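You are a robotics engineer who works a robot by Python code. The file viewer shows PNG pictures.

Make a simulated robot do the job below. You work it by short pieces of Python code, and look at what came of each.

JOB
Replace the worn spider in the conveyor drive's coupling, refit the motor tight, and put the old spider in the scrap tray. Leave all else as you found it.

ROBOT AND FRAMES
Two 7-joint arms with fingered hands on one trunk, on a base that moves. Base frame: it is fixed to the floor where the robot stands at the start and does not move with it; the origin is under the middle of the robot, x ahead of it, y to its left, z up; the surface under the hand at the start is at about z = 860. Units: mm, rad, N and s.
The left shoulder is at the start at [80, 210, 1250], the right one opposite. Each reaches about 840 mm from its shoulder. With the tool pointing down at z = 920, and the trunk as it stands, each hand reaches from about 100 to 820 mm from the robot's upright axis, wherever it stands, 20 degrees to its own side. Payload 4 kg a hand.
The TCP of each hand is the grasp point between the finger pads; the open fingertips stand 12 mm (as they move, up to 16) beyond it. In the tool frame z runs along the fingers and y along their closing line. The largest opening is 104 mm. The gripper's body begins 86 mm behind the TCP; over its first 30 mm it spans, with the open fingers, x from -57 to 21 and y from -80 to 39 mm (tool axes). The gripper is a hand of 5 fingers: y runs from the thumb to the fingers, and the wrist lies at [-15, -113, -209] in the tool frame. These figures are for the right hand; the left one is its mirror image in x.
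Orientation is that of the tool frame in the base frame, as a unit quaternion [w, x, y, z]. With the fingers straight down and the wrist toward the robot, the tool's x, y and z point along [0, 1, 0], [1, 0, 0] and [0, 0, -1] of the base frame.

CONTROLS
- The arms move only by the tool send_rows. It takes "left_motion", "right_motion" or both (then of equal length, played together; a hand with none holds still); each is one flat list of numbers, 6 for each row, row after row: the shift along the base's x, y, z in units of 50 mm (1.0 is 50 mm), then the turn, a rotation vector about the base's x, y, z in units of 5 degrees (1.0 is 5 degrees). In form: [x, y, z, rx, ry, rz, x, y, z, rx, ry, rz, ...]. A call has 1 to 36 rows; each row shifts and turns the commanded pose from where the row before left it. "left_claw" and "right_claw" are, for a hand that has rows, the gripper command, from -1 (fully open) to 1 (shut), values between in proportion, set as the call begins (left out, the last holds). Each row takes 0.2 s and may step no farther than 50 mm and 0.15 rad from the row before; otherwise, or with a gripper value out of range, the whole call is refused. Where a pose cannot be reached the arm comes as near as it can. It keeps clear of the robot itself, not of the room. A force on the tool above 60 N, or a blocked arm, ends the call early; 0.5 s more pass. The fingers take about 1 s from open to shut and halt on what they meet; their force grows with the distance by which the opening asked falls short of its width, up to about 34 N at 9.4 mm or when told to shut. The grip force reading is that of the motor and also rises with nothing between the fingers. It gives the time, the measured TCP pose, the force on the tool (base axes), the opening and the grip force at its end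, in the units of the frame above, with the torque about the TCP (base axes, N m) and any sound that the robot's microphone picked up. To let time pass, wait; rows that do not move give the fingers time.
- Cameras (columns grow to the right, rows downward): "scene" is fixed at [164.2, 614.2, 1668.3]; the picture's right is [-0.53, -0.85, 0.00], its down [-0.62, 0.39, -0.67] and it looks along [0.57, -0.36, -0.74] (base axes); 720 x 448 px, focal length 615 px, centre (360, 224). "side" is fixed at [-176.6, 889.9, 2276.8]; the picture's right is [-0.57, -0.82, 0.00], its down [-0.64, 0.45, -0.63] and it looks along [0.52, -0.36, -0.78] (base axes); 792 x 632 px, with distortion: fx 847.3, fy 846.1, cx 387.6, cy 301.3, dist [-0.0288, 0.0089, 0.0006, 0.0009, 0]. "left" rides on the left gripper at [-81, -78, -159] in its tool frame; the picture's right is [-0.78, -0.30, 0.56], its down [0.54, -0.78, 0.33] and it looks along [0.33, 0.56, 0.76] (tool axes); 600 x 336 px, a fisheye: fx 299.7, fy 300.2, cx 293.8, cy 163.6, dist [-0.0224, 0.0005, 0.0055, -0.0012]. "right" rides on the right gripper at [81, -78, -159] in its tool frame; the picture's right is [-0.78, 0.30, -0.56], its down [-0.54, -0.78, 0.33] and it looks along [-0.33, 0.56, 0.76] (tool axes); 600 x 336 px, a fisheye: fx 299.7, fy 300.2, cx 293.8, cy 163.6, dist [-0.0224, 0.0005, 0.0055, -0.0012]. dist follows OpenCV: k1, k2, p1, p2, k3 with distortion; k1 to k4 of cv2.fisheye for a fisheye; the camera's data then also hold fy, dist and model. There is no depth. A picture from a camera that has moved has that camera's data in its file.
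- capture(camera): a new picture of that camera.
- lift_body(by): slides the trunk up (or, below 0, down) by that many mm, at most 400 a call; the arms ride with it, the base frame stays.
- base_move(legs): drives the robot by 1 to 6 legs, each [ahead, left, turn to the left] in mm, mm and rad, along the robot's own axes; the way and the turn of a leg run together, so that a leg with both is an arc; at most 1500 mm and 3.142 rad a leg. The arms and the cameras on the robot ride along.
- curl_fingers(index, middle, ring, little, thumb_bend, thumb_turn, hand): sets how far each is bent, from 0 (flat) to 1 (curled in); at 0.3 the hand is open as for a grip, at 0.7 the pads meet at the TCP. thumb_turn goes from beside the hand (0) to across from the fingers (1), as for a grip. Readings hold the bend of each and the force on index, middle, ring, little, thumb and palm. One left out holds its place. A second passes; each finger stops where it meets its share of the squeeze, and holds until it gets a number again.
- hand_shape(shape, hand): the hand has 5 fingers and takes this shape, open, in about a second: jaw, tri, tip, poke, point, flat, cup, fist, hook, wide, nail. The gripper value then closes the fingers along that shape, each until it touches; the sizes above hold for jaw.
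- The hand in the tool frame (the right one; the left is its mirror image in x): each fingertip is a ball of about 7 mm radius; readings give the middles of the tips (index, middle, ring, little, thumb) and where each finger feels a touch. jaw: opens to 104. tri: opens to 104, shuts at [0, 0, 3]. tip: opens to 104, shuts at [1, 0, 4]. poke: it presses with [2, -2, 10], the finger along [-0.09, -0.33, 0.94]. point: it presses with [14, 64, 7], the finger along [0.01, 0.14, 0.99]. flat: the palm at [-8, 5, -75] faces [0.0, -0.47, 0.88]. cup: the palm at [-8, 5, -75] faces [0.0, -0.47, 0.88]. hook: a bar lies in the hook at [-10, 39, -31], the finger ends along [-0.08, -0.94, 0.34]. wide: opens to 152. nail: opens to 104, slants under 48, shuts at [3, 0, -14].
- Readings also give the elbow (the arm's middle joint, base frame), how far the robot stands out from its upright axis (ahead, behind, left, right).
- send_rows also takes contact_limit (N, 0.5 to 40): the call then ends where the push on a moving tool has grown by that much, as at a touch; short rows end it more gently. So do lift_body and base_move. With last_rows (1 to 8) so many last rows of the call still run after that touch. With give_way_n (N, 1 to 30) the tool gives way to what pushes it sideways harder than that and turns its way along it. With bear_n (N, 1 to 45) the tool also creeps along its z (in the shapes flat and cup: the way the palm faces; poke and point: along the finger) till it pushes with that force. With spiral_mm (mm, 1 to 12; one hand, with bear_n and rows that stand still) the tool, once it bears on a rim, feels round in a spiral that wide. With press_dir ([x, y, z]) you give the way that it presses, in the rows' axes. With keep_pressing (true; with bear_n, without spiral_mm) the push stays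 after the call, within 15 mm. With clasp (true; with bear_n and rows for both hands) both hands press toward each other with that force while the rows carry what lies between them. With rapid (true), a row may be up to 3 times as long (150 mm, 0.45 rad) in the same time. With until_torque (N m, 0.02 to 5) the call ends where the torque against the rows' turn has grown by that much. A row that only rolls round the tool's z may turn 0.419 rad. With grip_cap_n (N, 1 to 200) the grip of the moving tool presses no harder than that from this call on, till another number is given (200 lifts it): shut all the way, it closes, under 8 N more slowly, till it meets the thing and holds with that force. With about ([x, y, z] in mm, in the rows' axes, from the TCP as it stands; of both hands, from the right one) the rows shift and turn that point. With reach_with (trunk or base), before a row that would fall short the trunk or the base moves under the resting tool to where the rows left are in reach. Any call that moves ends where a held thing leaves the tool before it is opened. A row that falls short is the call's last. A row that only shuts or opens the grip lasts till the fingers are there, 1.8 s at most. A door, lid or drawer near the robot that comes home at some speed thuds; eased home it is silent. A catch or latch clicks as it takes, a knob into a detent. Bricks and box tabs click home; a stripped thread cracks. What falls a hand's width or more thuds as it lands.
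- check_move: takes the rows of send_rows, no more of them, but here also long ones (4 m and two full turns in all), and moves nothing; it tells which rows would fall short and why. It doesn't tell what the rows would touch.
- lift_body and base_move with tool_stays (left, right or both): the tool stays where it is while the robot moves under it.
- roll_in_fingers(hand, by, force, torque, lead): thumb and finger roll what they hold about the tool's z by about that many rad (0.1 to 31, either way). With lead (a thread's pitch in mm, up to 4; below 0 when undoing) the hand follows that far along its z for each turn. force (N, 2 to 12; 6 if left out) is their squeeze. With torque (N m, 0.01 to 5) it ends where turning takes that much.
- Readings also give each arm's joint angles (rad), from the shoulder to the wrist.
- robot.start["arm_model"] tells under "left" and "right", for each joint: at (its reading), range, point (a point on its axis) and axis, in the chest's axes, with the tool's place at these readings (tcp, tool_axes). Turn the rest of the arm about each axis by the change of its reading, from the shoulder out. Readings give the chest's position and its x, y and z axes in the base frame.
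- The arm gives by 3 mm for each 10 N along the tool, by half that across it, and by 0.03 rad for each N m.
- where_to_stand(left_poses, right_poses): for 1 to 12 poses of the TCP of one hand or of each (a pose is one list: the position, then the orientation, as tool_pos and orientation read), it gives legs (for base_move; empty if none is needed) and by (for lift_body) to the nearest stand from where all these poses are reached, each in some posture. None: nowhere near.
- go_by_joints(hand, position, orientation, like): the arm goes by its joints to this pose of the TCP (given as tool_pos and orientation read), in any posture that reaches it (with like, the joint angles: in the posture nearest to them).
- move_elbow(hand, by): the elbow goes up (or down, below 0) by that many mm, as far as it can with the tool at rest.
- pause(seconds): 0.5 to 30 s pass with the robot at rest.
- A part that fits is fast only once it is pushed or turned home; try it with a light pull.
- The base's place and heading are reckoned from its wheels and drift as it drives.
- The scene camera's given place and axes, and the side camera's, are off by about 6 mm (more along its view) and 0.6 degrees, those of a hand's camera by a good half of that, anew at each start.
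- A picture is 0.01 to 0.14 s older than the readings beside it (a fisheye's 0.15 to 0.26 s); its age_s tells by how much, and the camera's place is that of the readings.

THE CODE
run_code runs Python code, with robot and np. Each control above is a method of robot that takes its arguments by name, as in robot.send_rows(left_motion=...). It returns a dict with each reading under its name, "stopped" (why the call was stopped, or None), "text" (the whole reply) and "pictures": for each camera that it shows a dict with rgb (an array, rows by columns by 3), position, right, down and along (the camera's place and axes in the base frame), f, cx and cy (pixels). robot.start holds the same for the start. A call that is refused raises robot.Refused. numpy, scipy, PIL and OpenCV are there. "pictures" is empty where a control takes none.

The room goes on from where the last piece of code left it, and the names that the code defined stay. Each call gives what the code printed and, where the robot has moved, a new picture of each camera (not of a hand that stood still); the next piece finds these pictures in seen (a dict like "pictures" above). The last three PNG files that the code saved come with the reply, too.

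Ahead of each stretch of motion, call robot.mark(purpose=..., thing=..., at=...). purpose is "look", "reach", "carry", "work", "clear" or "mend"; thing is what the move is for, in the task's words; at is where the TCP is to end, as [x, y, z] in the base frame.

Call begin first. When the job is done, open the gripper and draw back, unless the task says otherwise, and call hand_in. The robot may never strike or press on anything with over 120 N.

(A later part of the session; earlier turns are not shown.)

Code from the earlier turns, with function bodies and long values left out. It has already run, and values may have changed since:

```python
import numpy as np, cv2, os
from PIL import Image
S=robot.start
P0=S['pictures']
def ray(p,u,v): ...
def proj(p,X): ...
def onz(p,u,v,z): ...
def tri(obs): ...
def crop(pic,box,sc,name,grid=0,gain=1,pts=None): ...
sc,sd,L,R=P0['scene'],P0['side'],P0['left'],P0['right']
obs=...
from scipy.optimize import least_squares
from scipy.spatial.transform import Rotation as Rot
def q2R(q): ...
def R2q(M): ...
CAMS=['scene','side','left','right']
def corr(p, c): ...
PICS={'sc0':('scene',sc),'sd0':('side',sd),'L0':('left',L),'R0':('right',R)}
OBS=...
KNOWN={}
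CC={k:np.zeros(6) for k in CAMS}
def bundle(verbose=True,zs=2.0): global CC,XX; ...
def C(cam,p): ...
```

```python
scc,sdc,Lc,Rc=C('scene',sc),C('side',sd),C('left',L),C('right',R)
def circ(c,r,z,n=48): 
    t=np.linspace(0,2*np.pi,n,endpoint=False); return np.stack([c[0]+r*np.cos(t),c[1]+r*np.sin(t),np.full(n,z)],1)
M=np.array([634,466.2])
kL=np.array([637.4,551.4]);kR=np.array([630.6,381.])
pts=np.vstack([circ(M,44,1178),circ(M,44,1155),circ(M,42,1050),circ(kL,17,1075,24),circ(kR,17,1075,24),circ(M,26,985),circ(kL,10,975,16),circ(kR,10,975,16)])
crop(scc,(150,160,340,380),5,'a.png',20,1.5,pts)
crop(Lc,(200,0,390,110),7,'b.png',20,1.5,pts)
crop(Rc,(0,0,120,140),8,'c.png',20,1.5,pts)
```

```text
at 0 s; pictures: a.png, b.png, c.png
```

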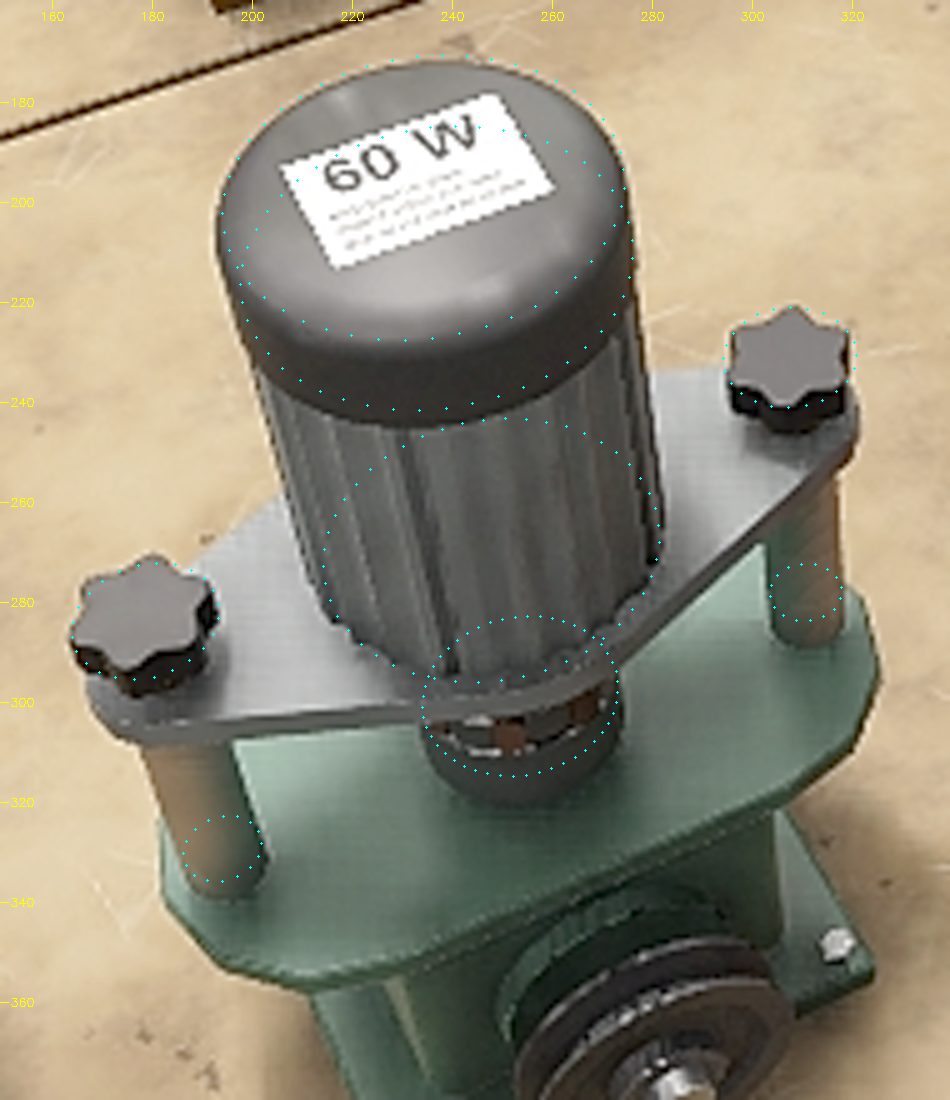

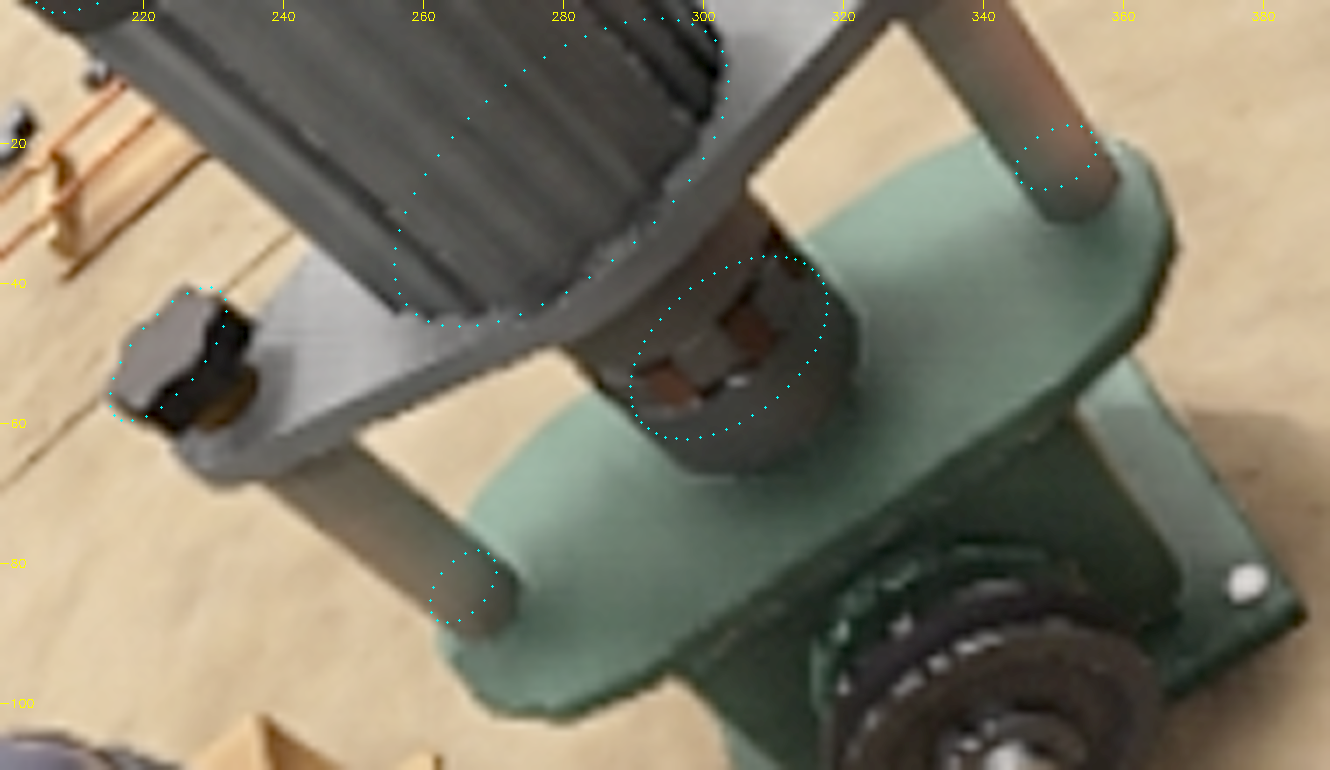

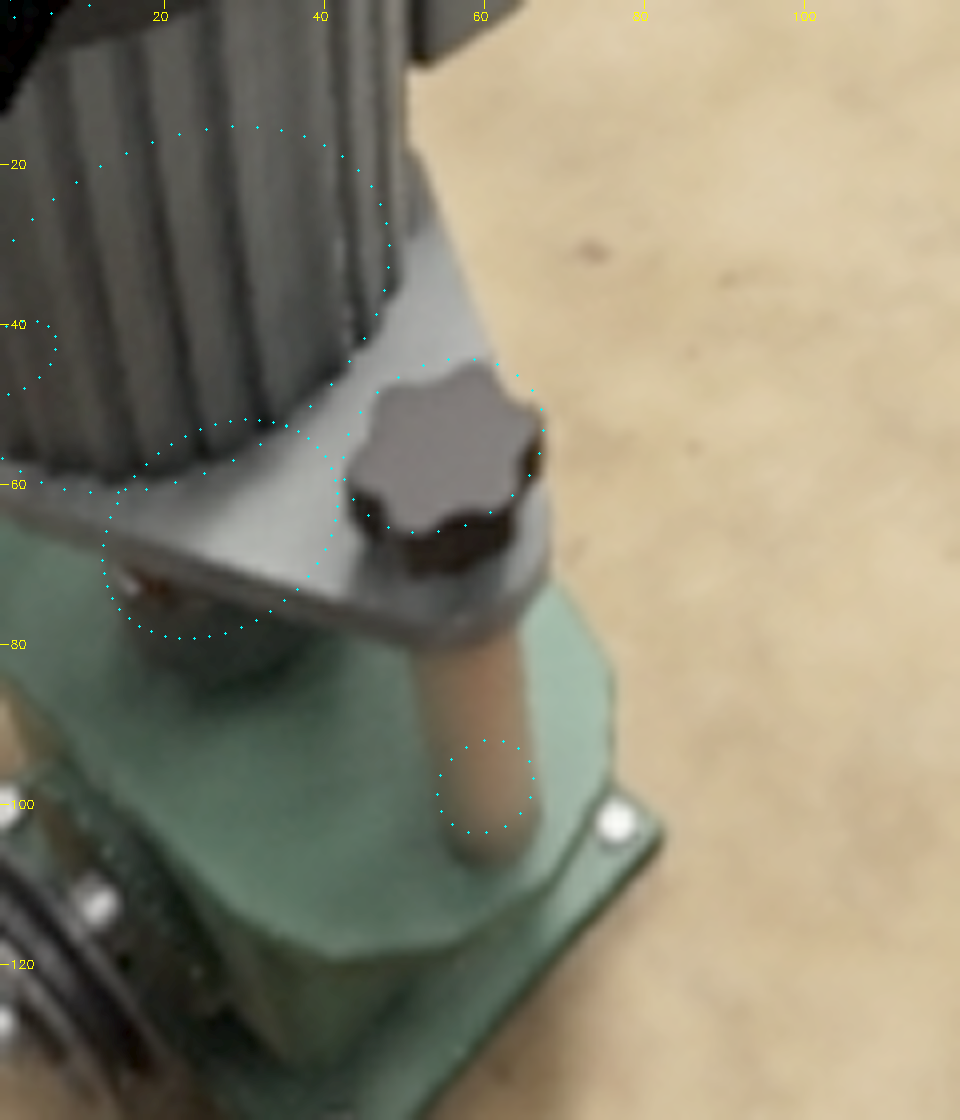

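```python
AM=S['arm_model']
def fk(h,q,pts=False):
    m=AM[h]; T=np.eye(4); P=[]
    for i in range(7):
        a=np.array(m['axis'][i]);a=a/np.linalg.norm(a);p=np.array(m['point'][i])
        P.append(T[:3,:3]@p+T[:3,3])
        Rm=Rot.from_rotvec(a*(q[i]-m['at'][i])).as_matrix()
        Ti=np.eye(4);Ti[:3,:3]=Rm;Ti[:3,3]=p-Rm@p; T=T@Ti
    pos=T[:3,:3]@np.array(m['tcp'])+T[:3,3]; Rr=T[:3,:3]@np.array(m['tool_axes']).T
    return (pos,Rr,P) if pts else (pos,Rr)
RD=np.array([[0,1,0],[1,0,0],[0,0,-1.]]).T
def Ryaw(deg): return Rot.from_euler('z',deg,degrees=True).as_matrix()@RD
def ik(h,pos,Rm,chest,q0=None):
    m=AM[h]; rg=np.array(m['range']); mid=rg.mean(1); half=(rg[:,1]-rg[:,0])/2
    q0=np.clip(np.array(m['at']) if q0 is None else q0,rg[:,0]+.01,rg[:,1]-.01)
    def f(q):
        p,Rr=fk(h,q)
        return np.concatenate([(p+chest-pos)/1.,Rot.from_matrix(Rr@Rm.T).as_rotvec()*300,1.0*((q-mid)/half)**3])
    s=least_squares(f,q0,bounds=(rg[:,0],rg[:,1]))
    e=np.linalg.norm(s.fun[:6]); mg=np.min(np.minimum(s.x-rg[:,0],rg[:,1]-s.x))
    return s.x,e,mg
tasks=[('right',[630.6,381,1066],0),('right',[634,466,998],0),('right',[634,466,1090],0),('right',[656,90,866],0),('right',[570,220,880],0),('right',[720,330,875],0),
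('left',[637,551,1066],0),('left',[634,466,1160],0),('left',[634,466,1260],0),('left',[677,724,1045],0),('left',[677,724,1150],0),('left',[540,660,875],0)]
for chest in [(0,400,1250),(60,400,1350),(100,400,1350),(60,450,1350),(100,430,1400)]:
    print(chest,[ (round(e),round(mg,2)) for h,p,y in tasks for q,e,mg in [ik(h,np.array(p),Ryaw(y),np.array(chest))]])
print(robot.where_to_stand(left_poses=[list(p)+R2q(Ryaw(y)) for h,p,y in tasks if h=='left'],right_poses=[list(p)+R2q(Ryaw(y)) for h,p,y in tasks if h=='right']))
for u,v in [(175,569),(66,338),(407,191),(559,357)]: print(onz(sdc,u,v,860).round())
for u,v in [(545,620),(640,528),(690,540),(725,580),(560,590)]: print(onz(sdc,u,v,250).round())
```

```text
(0, 400, 1250) [(0, np.float64(0.62)), (0, np.float64(0.69)), (0, np.float64(0.57)), (0, np.float64(0.95)), (0, np.float64(0.79)), (0, np.float64(0.49)), (0, np.float64(0.69)), (0, np.float64(0.51)), (0, np.float64(0.36)), (0, np.float64(0.81)), (0, np.float64(0.63)), (0, np.float64(0.76))]
(60, 400, 1350) [(0, np.float64(0.66)), (0, np.float64(0.7)), (0, np.float64(0.61)), (0, np.float64(0.99)), (0, np.float64(1.02)), (0, np.float64(0.63)), (0, np.float64(0.75)), (0, np.float64(0.6)), (0, np.float64(0.46)), (0, np.float64(0.88)), (0, np.float64(0.78)), (0, np.float64(1.01))]
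(100, 400, 1350) [(0, np.float64(0.61)), (0, np.float64(0.62)), (0, np.float64(0.57)), (0, np.float64(1.09)), (0, np.float64(0.62)), (0, np.float64(0.88)), (0, np.float64(0.72)), (0, np.float64(0.56)), (0, np.float64(0.43)), (0, np.float64(0.82)), (0, np.float64(0.76)), (0, np.float64(0.89))]
(60, 450, 1350) [(0, np.float64(0.68)), (0, np.float64(0.7)), (0, np.float64(0.63)), (0, np.float64(0.91)), (0, np.float64(1.02)), (0, np.float64(0.71)), (0, np.float64(0.71)), (0, np.float64(0.57)), (0, np.float64(0.44)), (0, np.float64(0.87)), (0, np.float64(0.76)), (0, np.float64(0.98))]
(100, 430, 1400) [(0, np.float64(0.64)), (0, np.float64(0.81)), (0, np.float64(0.61)), (0, np.float64(0.95)), (0, np.float64(0.57)), (0, np.float64(0.73)), (0, np.float64(0.7)), (0, np.float64(0.6)), (0, np.float64(0.48)), (0, np.float64(0.82)), (0, np.float64(0.8)), (0, np.float64(1.03))]
{'stopped': None, 'text': 'legs: [[150.0, 300.0, 0.0]]\nby: 0.0', 'legs': [[150.0, 300.0, 0.0]], 'by': 0.0, 'pictures': {}}
[486. 867. 860.]
[1066.  832.  860.]
[1013.  -10.  860.]
[439.  24. 860.]
[156. 196. 250.]
[ 190. -156.  250.]
[  94. -236.  250.]
[ -27. -228.  250.]
[189. 118. 250.]
at 0 s; pictures: scene, side
```

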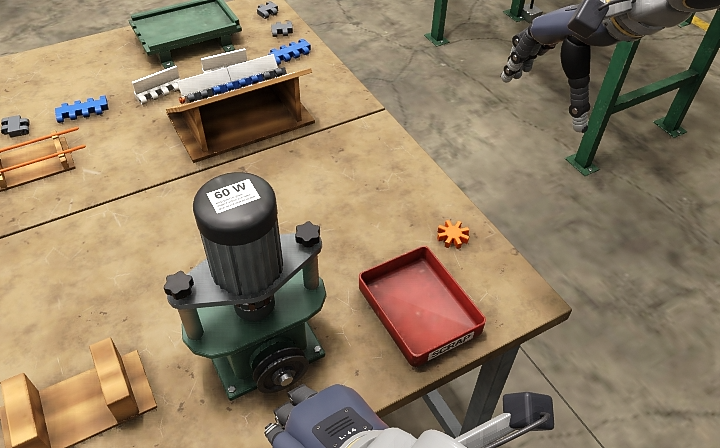

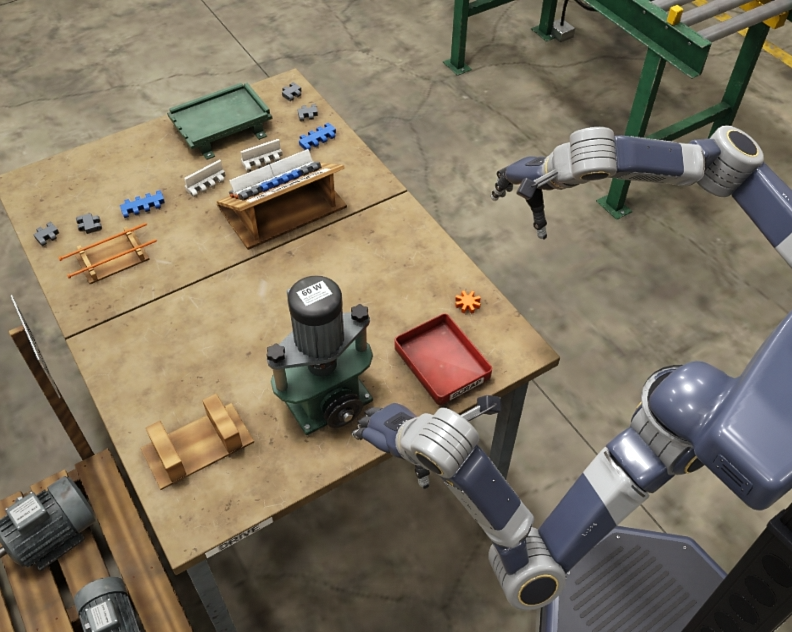

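```python
def show(r,hs=('left','right')):
    print('stopped:',r['stopped'],'clock',r.get('clock'))
    for h in hs:
        print(h,'pos',r[h+'_tool_pos'],'q',r[h+'_orientation'],'F',r[h+'_ft_force'],'T',r[h+'_wrist_torque'],'w',r[h+'_width'],'g',r[h+'_grasp_force'],'ff',r[h+'_finger forces'])
robot.mark(purpose='reach',thing='right star knob of the motor',at=[631,381,1220])
r=robot.base_move(legs=[[80,288,0]])
print(r['text'])
```

```text
clock: 2.8
left_tool_pos: [416.8, 788.4, 1117.7]
left_orientation: [0.0, 0.708, 0.706, -0.001]
left_ft_force: [-0.3, -0.3, 0.4]
left_wrist_torque: [0.0, -0.02, -0.01]
left_width: 103.5
left_grasp_force: 0.0
left_shape: jaw
left_bend: [0.3, 0.3, 0.3, 0.3, 0.3, 0.97]
left_finger forces: [0.0, 0.2, 0.1, 0.0, 0.0, 0.1]
left_fingertips: [[-6.0, 58.0, 3.1], [11.1, 59.3, 4.5], [28.5, 59.8, 1.1], [42.6, 56.6, -18.9], [-0.2, -59.6, 2.8]]
left_joint angles: [1.478, 0.963, -0.412, 1.782, 1.087, -2.014, -0.339]
left_elbow: [175.5, 727.5, 1067.1]
right_tool_pos: [632.4, 377.6, 1220.1]
right_orientation: [0.0, 0.71, 0.705, -0.001]
right_ft_force: [0.1, 0.1, 0.3]
right_wrist_torque: [0.0, -0.01, 0.05]
right_width: 103.4
right_grasp_force: 0.0
right_shape: jaw
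right_bend: [0.3, 0.3, 0.3, 0.3, 0.3, 0.97]
right_finger forces: [0.1, 0.0, 0.0, 0.0, 0.0, 0.1]
right_fingertips: [[6.3, 57.9, 3.6], [-10.4, 58.3, 3.8], [-27.9, 58.8, 0.1], [-43.2, 56.6, -18.9], [0.0, -60.2, 2.1]]
right_joint angles: [-0.115, 1.834, -1.274, 1.098, 1.063, -1.703, 1.112]
right_elbow: [452.9, 86.9, 1319.7]
trunk travel left (down, up): [-625.0, 215.0]
robot x, y, heading: [78.3, 283.6, -0.007]
stands out: [627.0, 270.0, 568.0, 279.0]
chest position: [83.2, 287.5, 1249.8]
chest axes: [[1.0, -0.0045, -0.0024], [0.0045, 1.0, -0.002], [0.0024, 0.002, 1.0]]
at 3 s; pictures: scene, right, left, side
```

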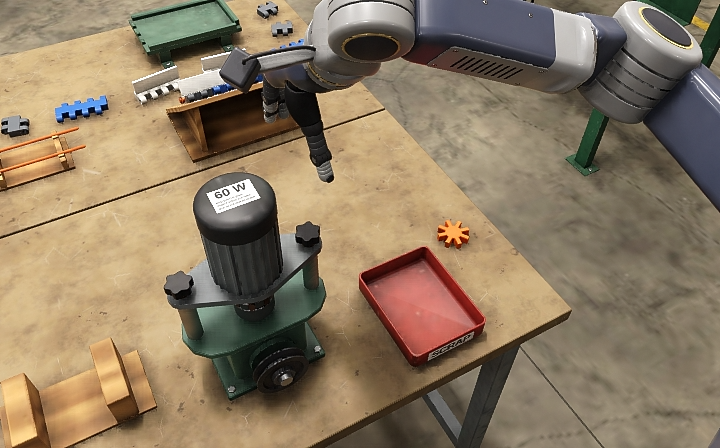

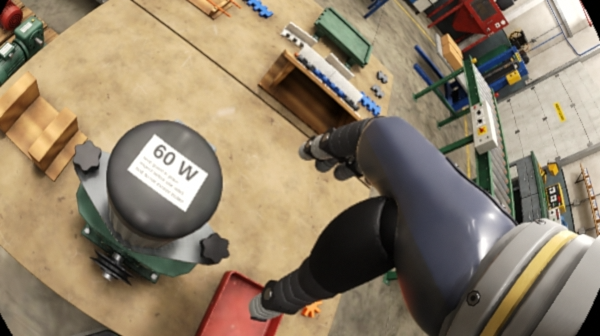

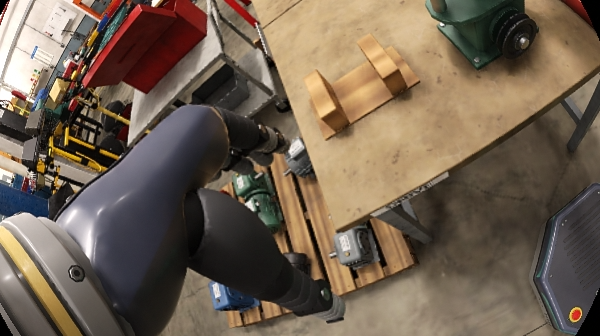

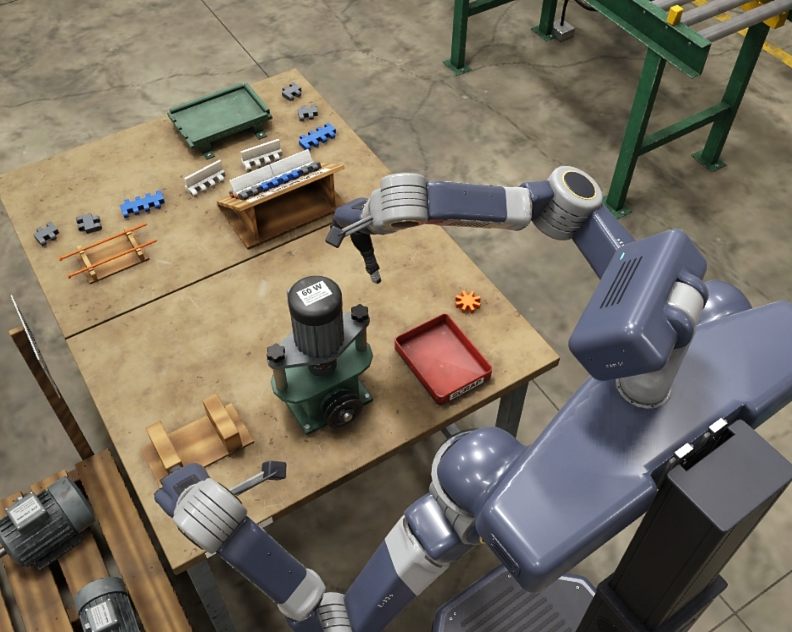

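```python
P1=dict(seen)
R1,L1=P1['right'],P1['left']
allp=np.array(list(XX.values()))
crop(C('right',R1),(60,110,250,300),6,'a.png',20,1.3,allp)
crop(C('left',L1),(290,0,560,150),5,'b.png',20,1.3,allp)
crop(C('right',R1),(0,60,110,200),7,'c.png',20,1.3,allp)
```

```text
at 3 s; pictures: a.png, b.png, c.png
```

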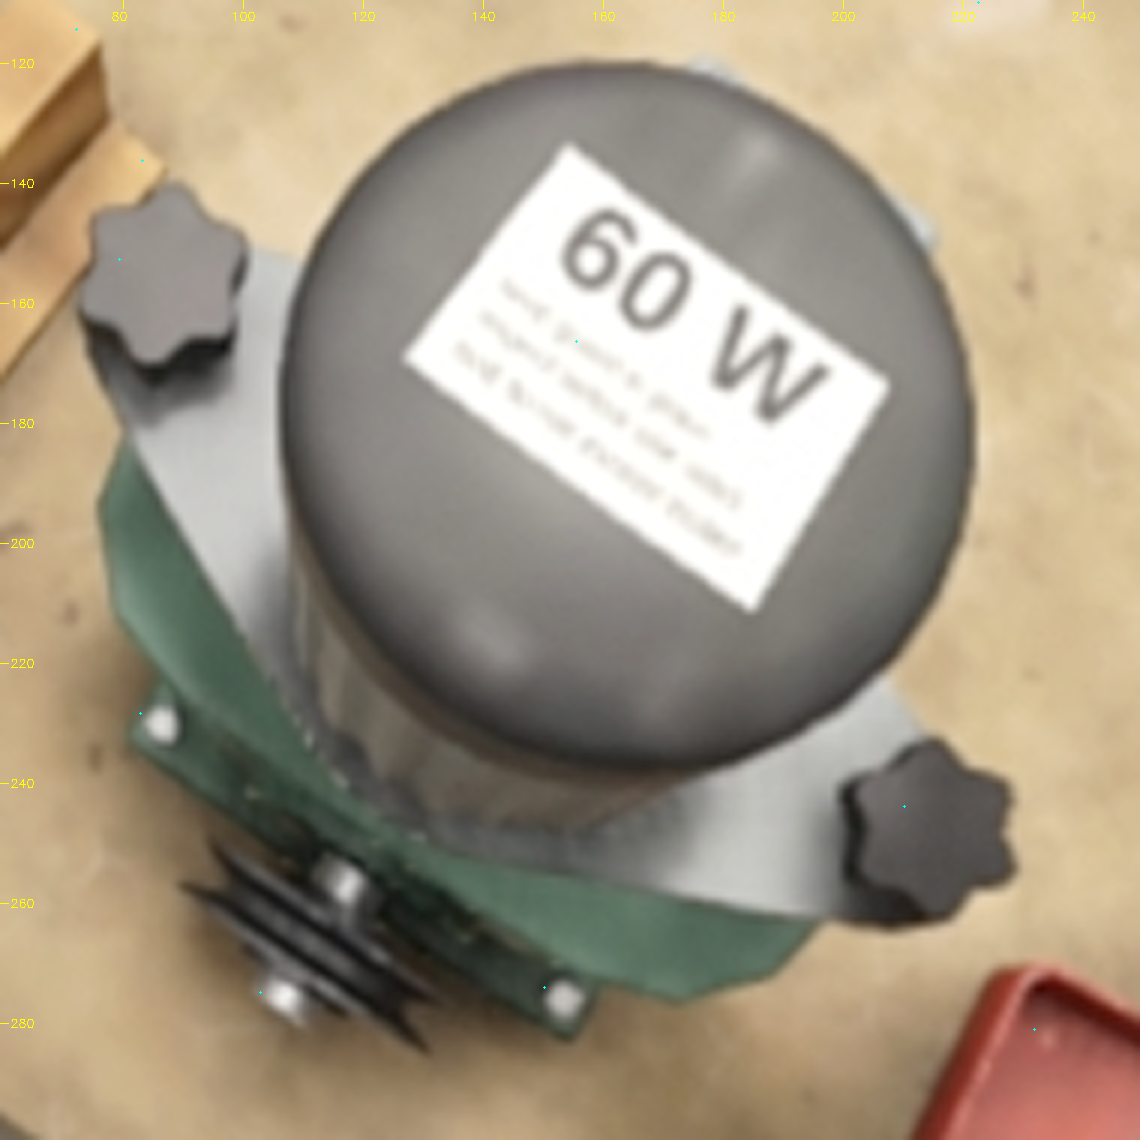

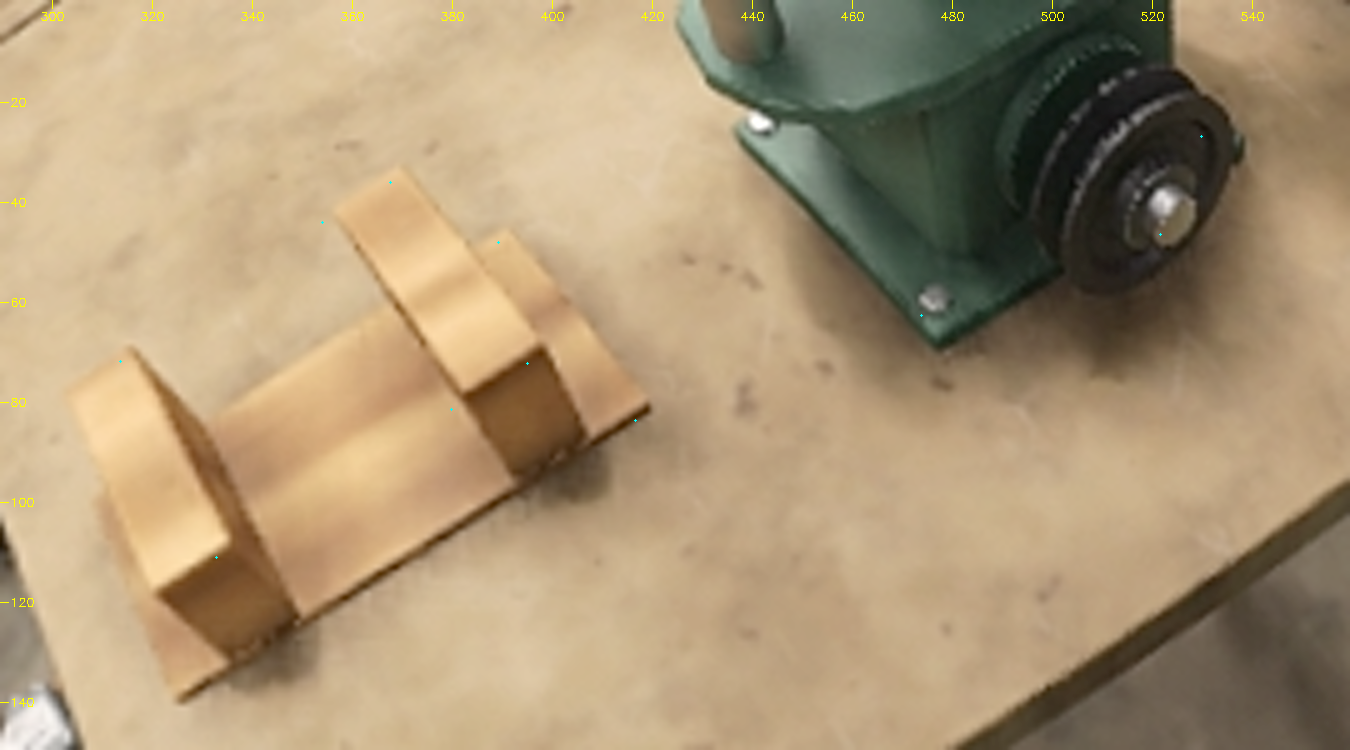

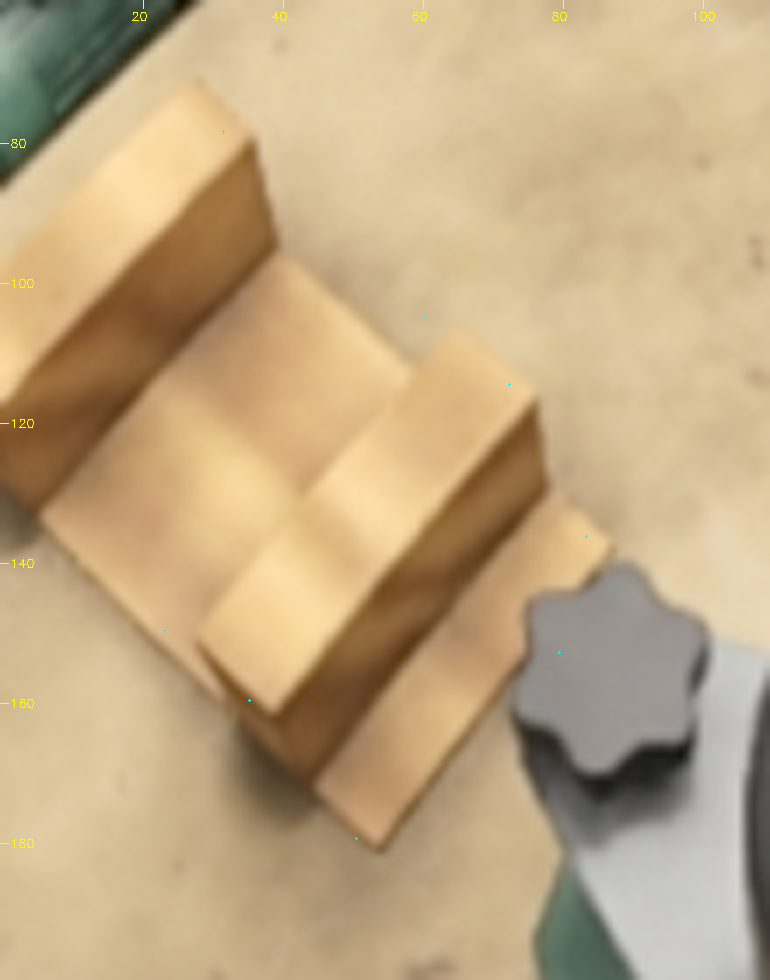

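```python
EP={'sc0':0,'sd0':0,'L0':0,'R0':0}
PICS['R1']=('right',R1);PICS['L1']=('left',L1)
def add(n,*o): OBS.setdefault(n,[]).extend(o)
add('knobL',('R1',86.75,154.6));add('knobR',('R1',215.2,247.8));add('label',('R1',169.25,171.3))
add('boltFL',('R1',86.7,229.8),('L1',476.1,59.1));add('boltFR',('R1',153.3,275.8));add('tm2',('R1',233.8,283));add('shaft',('L1',525.1,43.1))
for n,a,b in [('crR1',(65.5,106.2),(356.1,41.7)),('crR2',(76.4,116.4),(369.9,32.7)),('crR3',(38.6,161.4),(397.7,68.5)),('crR4',(27.5,151),(382.5,78.1)),('crL2',(35.9,79.4),(315.7,68.7)),('crB2',(87.2,137.4),(391.1,45.3)),('crB3',(53.8,181),(419.5,80.1))]:
    add(n,('R1',*a),('L1',*b))
add('crL3',('L1',335.3,108.1))
def cp(X,Y,x0,y0,s): return (x0+X/s-.5,y0+Y/s-.5)
for n,a,b,c in [('labTL',(264,172),(706,168),(568,141)),('labTR',(438,115),(810,123),(890,383)),('labBR',(484,190),(850,175),(754,613)),('labBL',(309,255),(745,222),(402,357))]:
    add(n,('sc0',*cp(*a,140,150,4)),('sd0',*cp(*b,120,250,4)),('R1',*cp(*c,60,110,6)))
DR=np.zeros(3)
def drift(p,d):
    Rz=Rot.from_euler('z',d[2]).as_matrix(); q=dict(p); c=np.array([80,290,0.])
    q['position']=Rz@(np.array(p['position'])-c)+c+[d[0],d[1],0]
    for k in('right','down','along'): q[k]=Rz@np.array(p[k])
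    return q
def getpic(a,cc,d):
    c,p=PICS[a]; q=corr(p,cc[c])
    return drift(q,d) if (EP.get(a,1)==0 or c in('scene','side')) else q
def bundle(verbose=True,zs=2.0,only=None):
    global CC,XX,DR,ZT
    names=list(OBS)
    X0=[tri([(getpic(a,CC,DR),u,v) for a,u,v in OBS[n]])[0] if n not in KNOWN else np.array(KNOWN[n][0],float) for n in names]
    x0=np.concatenate([np.concatenate([CC[k] for k in CAMS]),[860.],DR,np.ravel(X0)])
    def res(x,det=False):
        cc={k:x[6*i:6*i+6] for i,k in enumerate(CAMS)}; zt=x[24]; d=x[25:28]; X=x[28:].reshape(-1,3)
        pp={a:getpic(a,cc,d) for a in PICS}
        r=[];D={}
        for n,Xn in zip(names,X):
            D[n]=[]
            for a,u,v in OBS[n]:
                e=proj(pp[a],Xn)[0]-[u,v]; r+=list(e/0.5)
                if det: D[n].append((a,e.round(1).tolist()))
            if n.startswith('T_'): r.append((Xn[2]-zt)/0.3)
            if n in KNOWN: r+=list((Xn-KNOWN[n][0])/KNOWN[n][1])
        for k in CAMS:
            s=(4,0.007) if k in('scene','side') else (2,0.004)
            r+=list(cc[k][:3]/s[0])+list(cc[k][3:]/s[1])
        r.append((zt-860)/zs); r+=list(d/[10,10,.02])
        if det: return cc,zt,d,dict(zip(names,X)),D
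        return np.array(r)
    s=least_squares(res,x0,loss='soft_l1',f_scale=2,x_scale='jac',max_nfev=25)
    CC,ZT,DR,XX,D=res(s.x,True)
    if verbose:
        for k in CAMS: print(k,CC[k][:3].round(1),np.degrees(CC[k][3:]).round(2))
        print('zt',ZT,'drift',DR)
        for n in names:
            if only is None or n in only: print(n,XX[n].round(1),D[n])
def C(cam,p):
    q=corr(p,CC[cam]); return drift(q,DR) if cam in('scene','side') else q
bundle()
```

```text
scene [ 5.6  0.5 -0.5] [-0.5   0.75 -0.6 ]
side [ 2.1 -0.6  0.1] [-0.08  0.1   0.09]
left [0.7 0.  6.4] [-0.22 -0.14  0.33]
right [ 1.  -1.  -4.9] [ 0.04  0.2  -0.02]
zt 859.7099565235571 drift [-0.78678172 -2.89216395 -0.00641572]
knobL [ 640.2  544.3 1074.4] [('sc0', [-0.5, -0.6]), ('sd0', [-0.2, 0.6]), ('L0', [0.1, -0.1]), ('R1', [0.1, 0.6])]
knobR [ 628.9  374.3 1075.2] [('sc0', [-0.1, -0.2]), ('sd0', [0.1, 0.5]), ('R0', [-0.1, 0.1]), ('R1', [0.2, -0.1])]
boltFL [589.3 529.1 875.4] [('sc0', [0.0, -0.4]), ('sd0', [-0.1, -0.4]), ('L0', [-0.2, 0.3]), ('R1', [0.1, 0.1]), ('L1', [0.2, 0.5])]
boltFR [580.6 396.6 875.9] [('sc0', [-0.2, -0.0]), ('sd0', [-0.0, -0.1]), ('L0', [-0.1, 0.1]), ('R0', [-0.0, 0.2]), ('R1', [0.2, 0.1])]
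shaft [540.1 465.2 913.6] [('sc0', [0.0, 0.2]), ('sd0', [0.7, 0.5]), ('L0', [-0.3, -0.8]), ('L1', [-0.3, 0.2])]
label [ 635.6  458.8 1180.2] [('sc0', [0.3, 0.1]), ('sd0', [-0.0, -0.1]), ('R1', [-0.1, -0.1])]
spider [654.2  83.5 873.4] [('sc0', [0.1, -0.0]), ('R0', [0.0, 0.1]), ('sd0', [-0.2, 0.1])]
tm1 [557.4 230.  864.2] [('sc0', [0.0, 0.0]), ('sd0', [-0.1, -0.1]), ('L0', [-0.2, -0.0]), ('R0', [0.0, 0.2])]
tm2 [635.2 255.9 864.7] [('sc0', [0.0, -0.0]), ('sd0', [-0.1, 0.0]), ('L0', [-0.3, 0.2]), ('R0', [-0.1, 0.3]), ('R1', [0.4, -0.1])]
tm3 [621.3 174.7 863.8] [('sc0', [0.2, 0.1]), ('sd0', [-0.2, 0.0]), ('L0', [0.1, -0.0]), ('R0', [0.0, -0.1])]
T_corner [435.5  17.8 859.6] [('sc0', [0.1, -0.4]), ('sd0', [0.0, 0.1]), ('L0', [-0.1, -0.3]), ('R0', [-0.6, 0.3])]
T_ring [571.7  14.2 859.7] [('sc0', [-0.0, 0.4]), ('sd0', [0.1, -0.2]), ('R0', [0.2, -0.2])]
T_spot [523.7 363.8 859.7] [('sc0', [-0.3, 0.1]), ('L0', [0.0, -0.0]), ('R0', [0.2, 0.2])]
T_smudge [947.9 419.9 859.7] [('sd0', [0.0, 0.4]), ('R0', [0.3, -0.2])]
crR1 [727.3 671.  921. ] [('sc0', [-0.0, -0.2]), ('sd0', [-0.4, 0.4]), ('R1', [-0.1, 0.1]), ('L1', [0.3, -0.2])]
crR2 [725.3 642.7 921. ] [('sc0', [0.1, 0.2]), ('sd0', [0.2, -0.2]), ('R1', [-0.1, -0.4]), ('L1', [0.1, 0.1])]
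crR3 [627.6 649.4 919.8] [('sc0', [-0.0, 0.2]), ('sd0', [0.2, -0.3]), ('R1', [-0.0, -0.3]), ('L1', [0.0, 0.1])]
crR4 [629.  677.1 920.1] [('sc0', [0.1, -0.0]), ('sd0', [0.0, 0.0]), ('R1', [-0.1, -0.3]), ('L1', [0.1, 0.1])]
crL2 [732.5 756.2 921.1] [('sc0', [0.0, -0.0]), ('sd0', [-0.1, 0.1]), ('R1', [-0.1, -0.2]), ('L1', [0.3, -0.0])]
crL3 [635.5 762.8 919.9] [('sc0', [0.1, 0.3]), ('sd0', [-0.3, -0.2]), ('L1', [0.1, -0.3])]
crB2 [724.9 619.6 866.3] [('sc0', [-0.1, 0.1]), ('sd0', [-0.1, -0.2]), ('R1', [0.0, 0.1]), ('L1', [0.2, -0.0])]
crB3 [625.3 625.5 866.7] [('sc0', [0.2, 0.1]), ('sd0', [0.2, -0.3]), ('R1', [-0.1, -0.2]), ('L1', [-0.2, 0.2])]
labTL [ 653.2  483.5 1182.6] [('sc0', [0.2, -0.0]), ('sd0', [-0.2, -0.0]), ('R1', [-0.0, -0.0])]
labTR [ 650.8  432.8 1180.4] [('sc0', [-0.4, 0.2]), ('sd0', [0.1, -0.4]), ('R1', [0.1, 0.1])]
labBR [ 615.4  435.1 1182.1] [('sc0', [0.2, 0.2]), ('sd0', [0.3, -0.4]), ('R1', [-0.2, -0.2])]
labBL [ 618.6  485.8 1182.2] [('sc0', [0.0, -0.2]), ('sd0', [-0.1, 0.3]), ('R1', [0.0, 0.0])]
at 3 s; pictures: none, as the robot has not moved
```

```python
R1c=C('right',R1)
for nm,lob in [('R',[(930,738),(1012,786),(1015,877),(938,920),(858,872),(852,785)]),('L',[(172,182),(246,232),(234,322),(153,367),(81,307),(95,214)])]:
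    p=np.array([onz(R1c,*cp(*l,60,110,6),1075) for l in lob]); c=p.mean(0); d=p-c
    print(nm,c.round(1),np.hypot(d[:,0],d[:,1]).round(1),np.degrees(np.arctan2(d[:,1],d[:,0])).round(),(np.degrees(np.arctan2(d[:,1],d[:,0]))%60).round())
for z in (1100,1120,1140):
    print(z,[onz(R1c,*cp(*l,60,110,6),z).round() for l in [(705,57),(940,235)]])
print(tri([(R1c,*cp(705,57,60,110,6)),(C('side',sd),*cp(668,160,120,250,4))]))
R0c=getpic('R0',CC,DR)
for z in (1060,1070,1080,1090): print(z,[onz(R0c,*cp(*l,0,0,8),z).round() for l in [(425,68),(525,0)]])
```

```text
R [ 628.8  374.2 1075. ] [16.8 17.7 17.5 16.5 16.9 17.3] [  27.  -35.  -93. -154.  144.   90.] [27. 25. 27. 26. 24. 30.]
L [ 640.5  544.8 1075. ] [16.5 17.2 16.6 17.6 16.8 17. ] [  31.  -31.  -90. -150.  148.   87.] [31. 29. 30. 30. 28. 27.]
1100 [array([ 723.,  481., 1100.]), array([ 719.,  427., 1100.])]
1120 [array([ 711.,  480., 1120.]), array([ 708.,  429., 1120.])]
1140 [array([ 699.,  478., 1140.]), array([ 696.,  431., 1140.])]
(array([ 700. ,  478.2, 1138.6]), [[-0.0, 0.1], [-0.0, -0.0]])
1060 [array([ 694.,  457., 1060.]), array([ 719.,  455., 1060.])]
1070 [array([ 687.,  448., 1070.]), array([ 711.,  447., 1070.])]
1080 [array([ 680.,  439., 1080.]), array([ 704.,  438., 1080.])]
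1090 [array([ 674.,  430., 1090.]), array([ 696.,  429., 1090.])]
at 3 s; pictures: none, as the robot has not moved
```

```python
ST={'r':r}
def cur(h):
    r=ST['r']; return np.array(r[h+'_tool_pos'],float),q2R(r[h+'_orientation'])
def keep(r):
    if 'left_tool_pos' in r: ST['r']=r
    return r
def claw(w): return float(np.clip(1-2*w/104.,-1,1))
from scipy.spatial.transform import Slerp
def path(h,wps,step=30,rstep=0.10,n=None,smooth=0):
    # wps: list of (pos,R or None); eased polyline
    p0,R0=cur(h); Ps=[p0];Rs=[R0]
    for p,Rm in wps: Ps.append(np.array(p,float));Rs.append(Rs[-1] if Rm is None else Rm)
    Ps=np.array(Ps); RR=Rot.from_matrix(np.array(Rs))
    seg=[max(np.linalg.norm(Ps[i+1]-Ps[i])/step,(RR[i+1]*RR[i].inv()).magnitude()/rstep,1e-6) for i in range(len(Ps)-1)]
    s=np.concatenate([[0],np.cumsum(seg)])
    if n is None: n=max(1,int(np.ceil(s[-1]*1.15)))
    w=np.ones(n)
    if n>=4: w[0]=w[-1]=0.55
    t=np.concatenate([[0],np.cumsum(w)]); t=np.clip(t/t[-1]*s[-1],0,s[-1])
    PP=np.stack([np.interp(t,s,Ps[:,k]) for k in range(3)],1); QQ=Slerp(s,RR)(t)
    for _ in range(smooth): PP[1:-1]=.25*PP[:-2]+.5*PP[1:-1]+.25*PP[2:]
    rows=[]
    for i in range(n): rows+=list((PP[i+1]-PP[i])/50)+list(np.degrees((QQ[i+1]*QQ[i].inv()).as_rotvec())/5)
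    return [float(x) for x in rows]
def go(h,wps,c=None,step=30,rstep=0.10,n=None,smooth=0,quiet=False,**kw):
    a={h+'_motion':path(h,wps,step,rstep,n,smooth)}
    if c is not None: a[h+'_claw']=c
    r=keep(robot.send_rows(**a,**kw))
    if not quiet: show(r,[h])
    return r
def rows(h,rw,c=None,quiet=False,**kw):
    a={h+'_motion':[float(x) for x in np.ravel(rw)]}
    if c is not None: a[h+'_claw']=c
    r=keep(robot.send_rows(**a,**kw))
    if not quiet: show(r,[h])
    return r
def yawof(h):
    p,Rm=cur(h); return np.degrees(Rot.from_matrix(Rm@RD.T).as_rotvec()).round(2)
kR=np.array([628.9,374.3]);kL=np.array([640.3,544.5])
print(robot.check_move(right_motion=path('right',[([*kR,1071],Ryaw(-4))]))['text'])
robot.mark(purpose='reach',thing='right star knob of the motor',at=[629,374,1071])
r=keep(robot.hand_shape(shape='tip',hand='right'))
r=go('right',[([*kR,1105],Ryaw(-4))],c=claw(54))
print(r['right_fingertips'],r['right_joint angles'])
```

```text
every row is in reach
right fingertips at the last pose, as now bent (base frame): [[685.0, 375.0, 1070.0], [685.0, 358.0, 1069.0], [683.0, 341.0, 1073.0], [680.0, 326.0, 1092.0], [568.0, 377.0, 1071.0]]
stopped: None clock 5.7
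right pos [627.9, 372.4, 1105.8] q [0.0, 0.729, 0.685, 0.0] F [0.1, -0.4, -0.3] T [0.02, 0.05, -0.01] w 53.1 g 0.0 ff [0.0, 0.1, 0.1, 0.0, 0.1, 0.1]
[[0.0, 33.7, 4.1], [-9.3, -3.6, -47.5], [-24.9, -7.2, -55.0], [-36.3, -7.8, -62.3], [-0.4, -34.6, 3.0]] [-0.063, 1.62, -1.388, 1.269, 0.929, -1.614, 1.319]
at 6 s; pictures: scene, right, side
```

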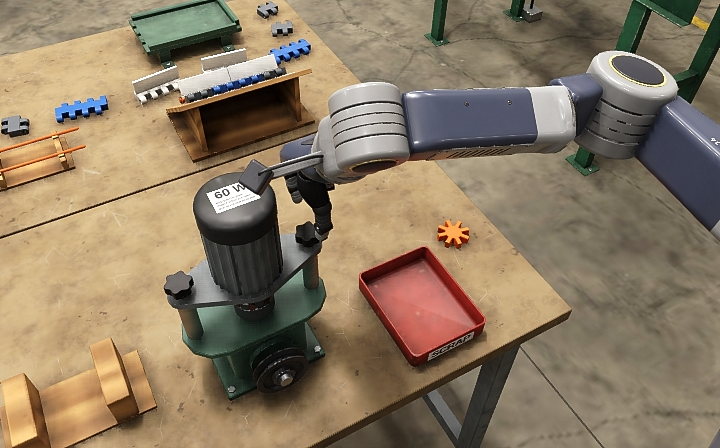

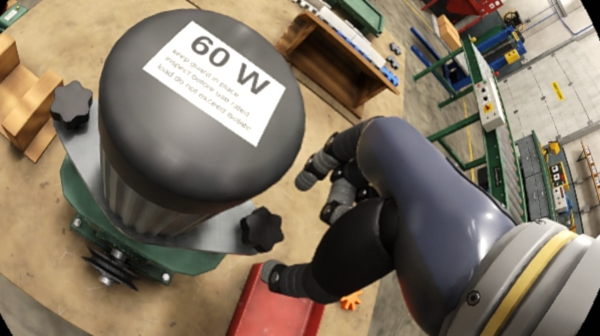

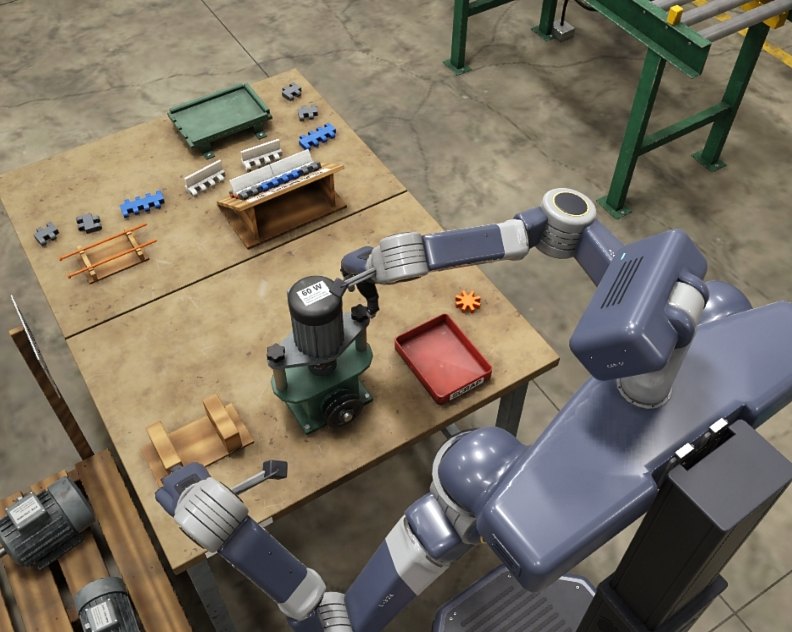

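```python
R2=seen['right']; PICS['R2']=('right',R2)
def tipsW(h,r=None):
    r=r or ST['r']; p=np.array(r[h+'_tool_pos']);Rm=q2R(r[h+'_orientation'])
    return np.array(r[h+'_fingertips'])@Rm.T+p
def ballpts(pic,c,rad=7,n=20):
    d=c-pic['position'];d/=np.linalg.norm(d);a=np.cross(d,[0,0,1]);a/=np.linalg.norm(a);b=np.cross(d,a)
    t=np.linspace(0,2*np.pi,n,endpoint=False);return c+rad*(np.outer(np.cos(t),a)+np.outer(np.sin(t),b))
R2c=C('right',R2); tw=tipsW('right')
pts=np.vstack([ballpts(R2c,tw[0]),ballpts(R2c,tw[4]),circ(kR,17,1075),circ(kL,17,1075),np.array(list(XX.values()))])
crop(R2c,(220,150,350,310),7,'a.png',20,1.5,pts)
crop(R2c,(30,0,310,190),4,'b.png',20,1.5,pts)
scc=C('scene',seen['scene'])
crop(scc,(270,170,350,260),10,'c.png',20,1.5,np.vstack([ballpts(scc,tw[0]),ballpts(scc,tw[4]),circ(kR,17,1075)]))
```

```text
at 6 s; pictures: a.png, b.png, c.png
```

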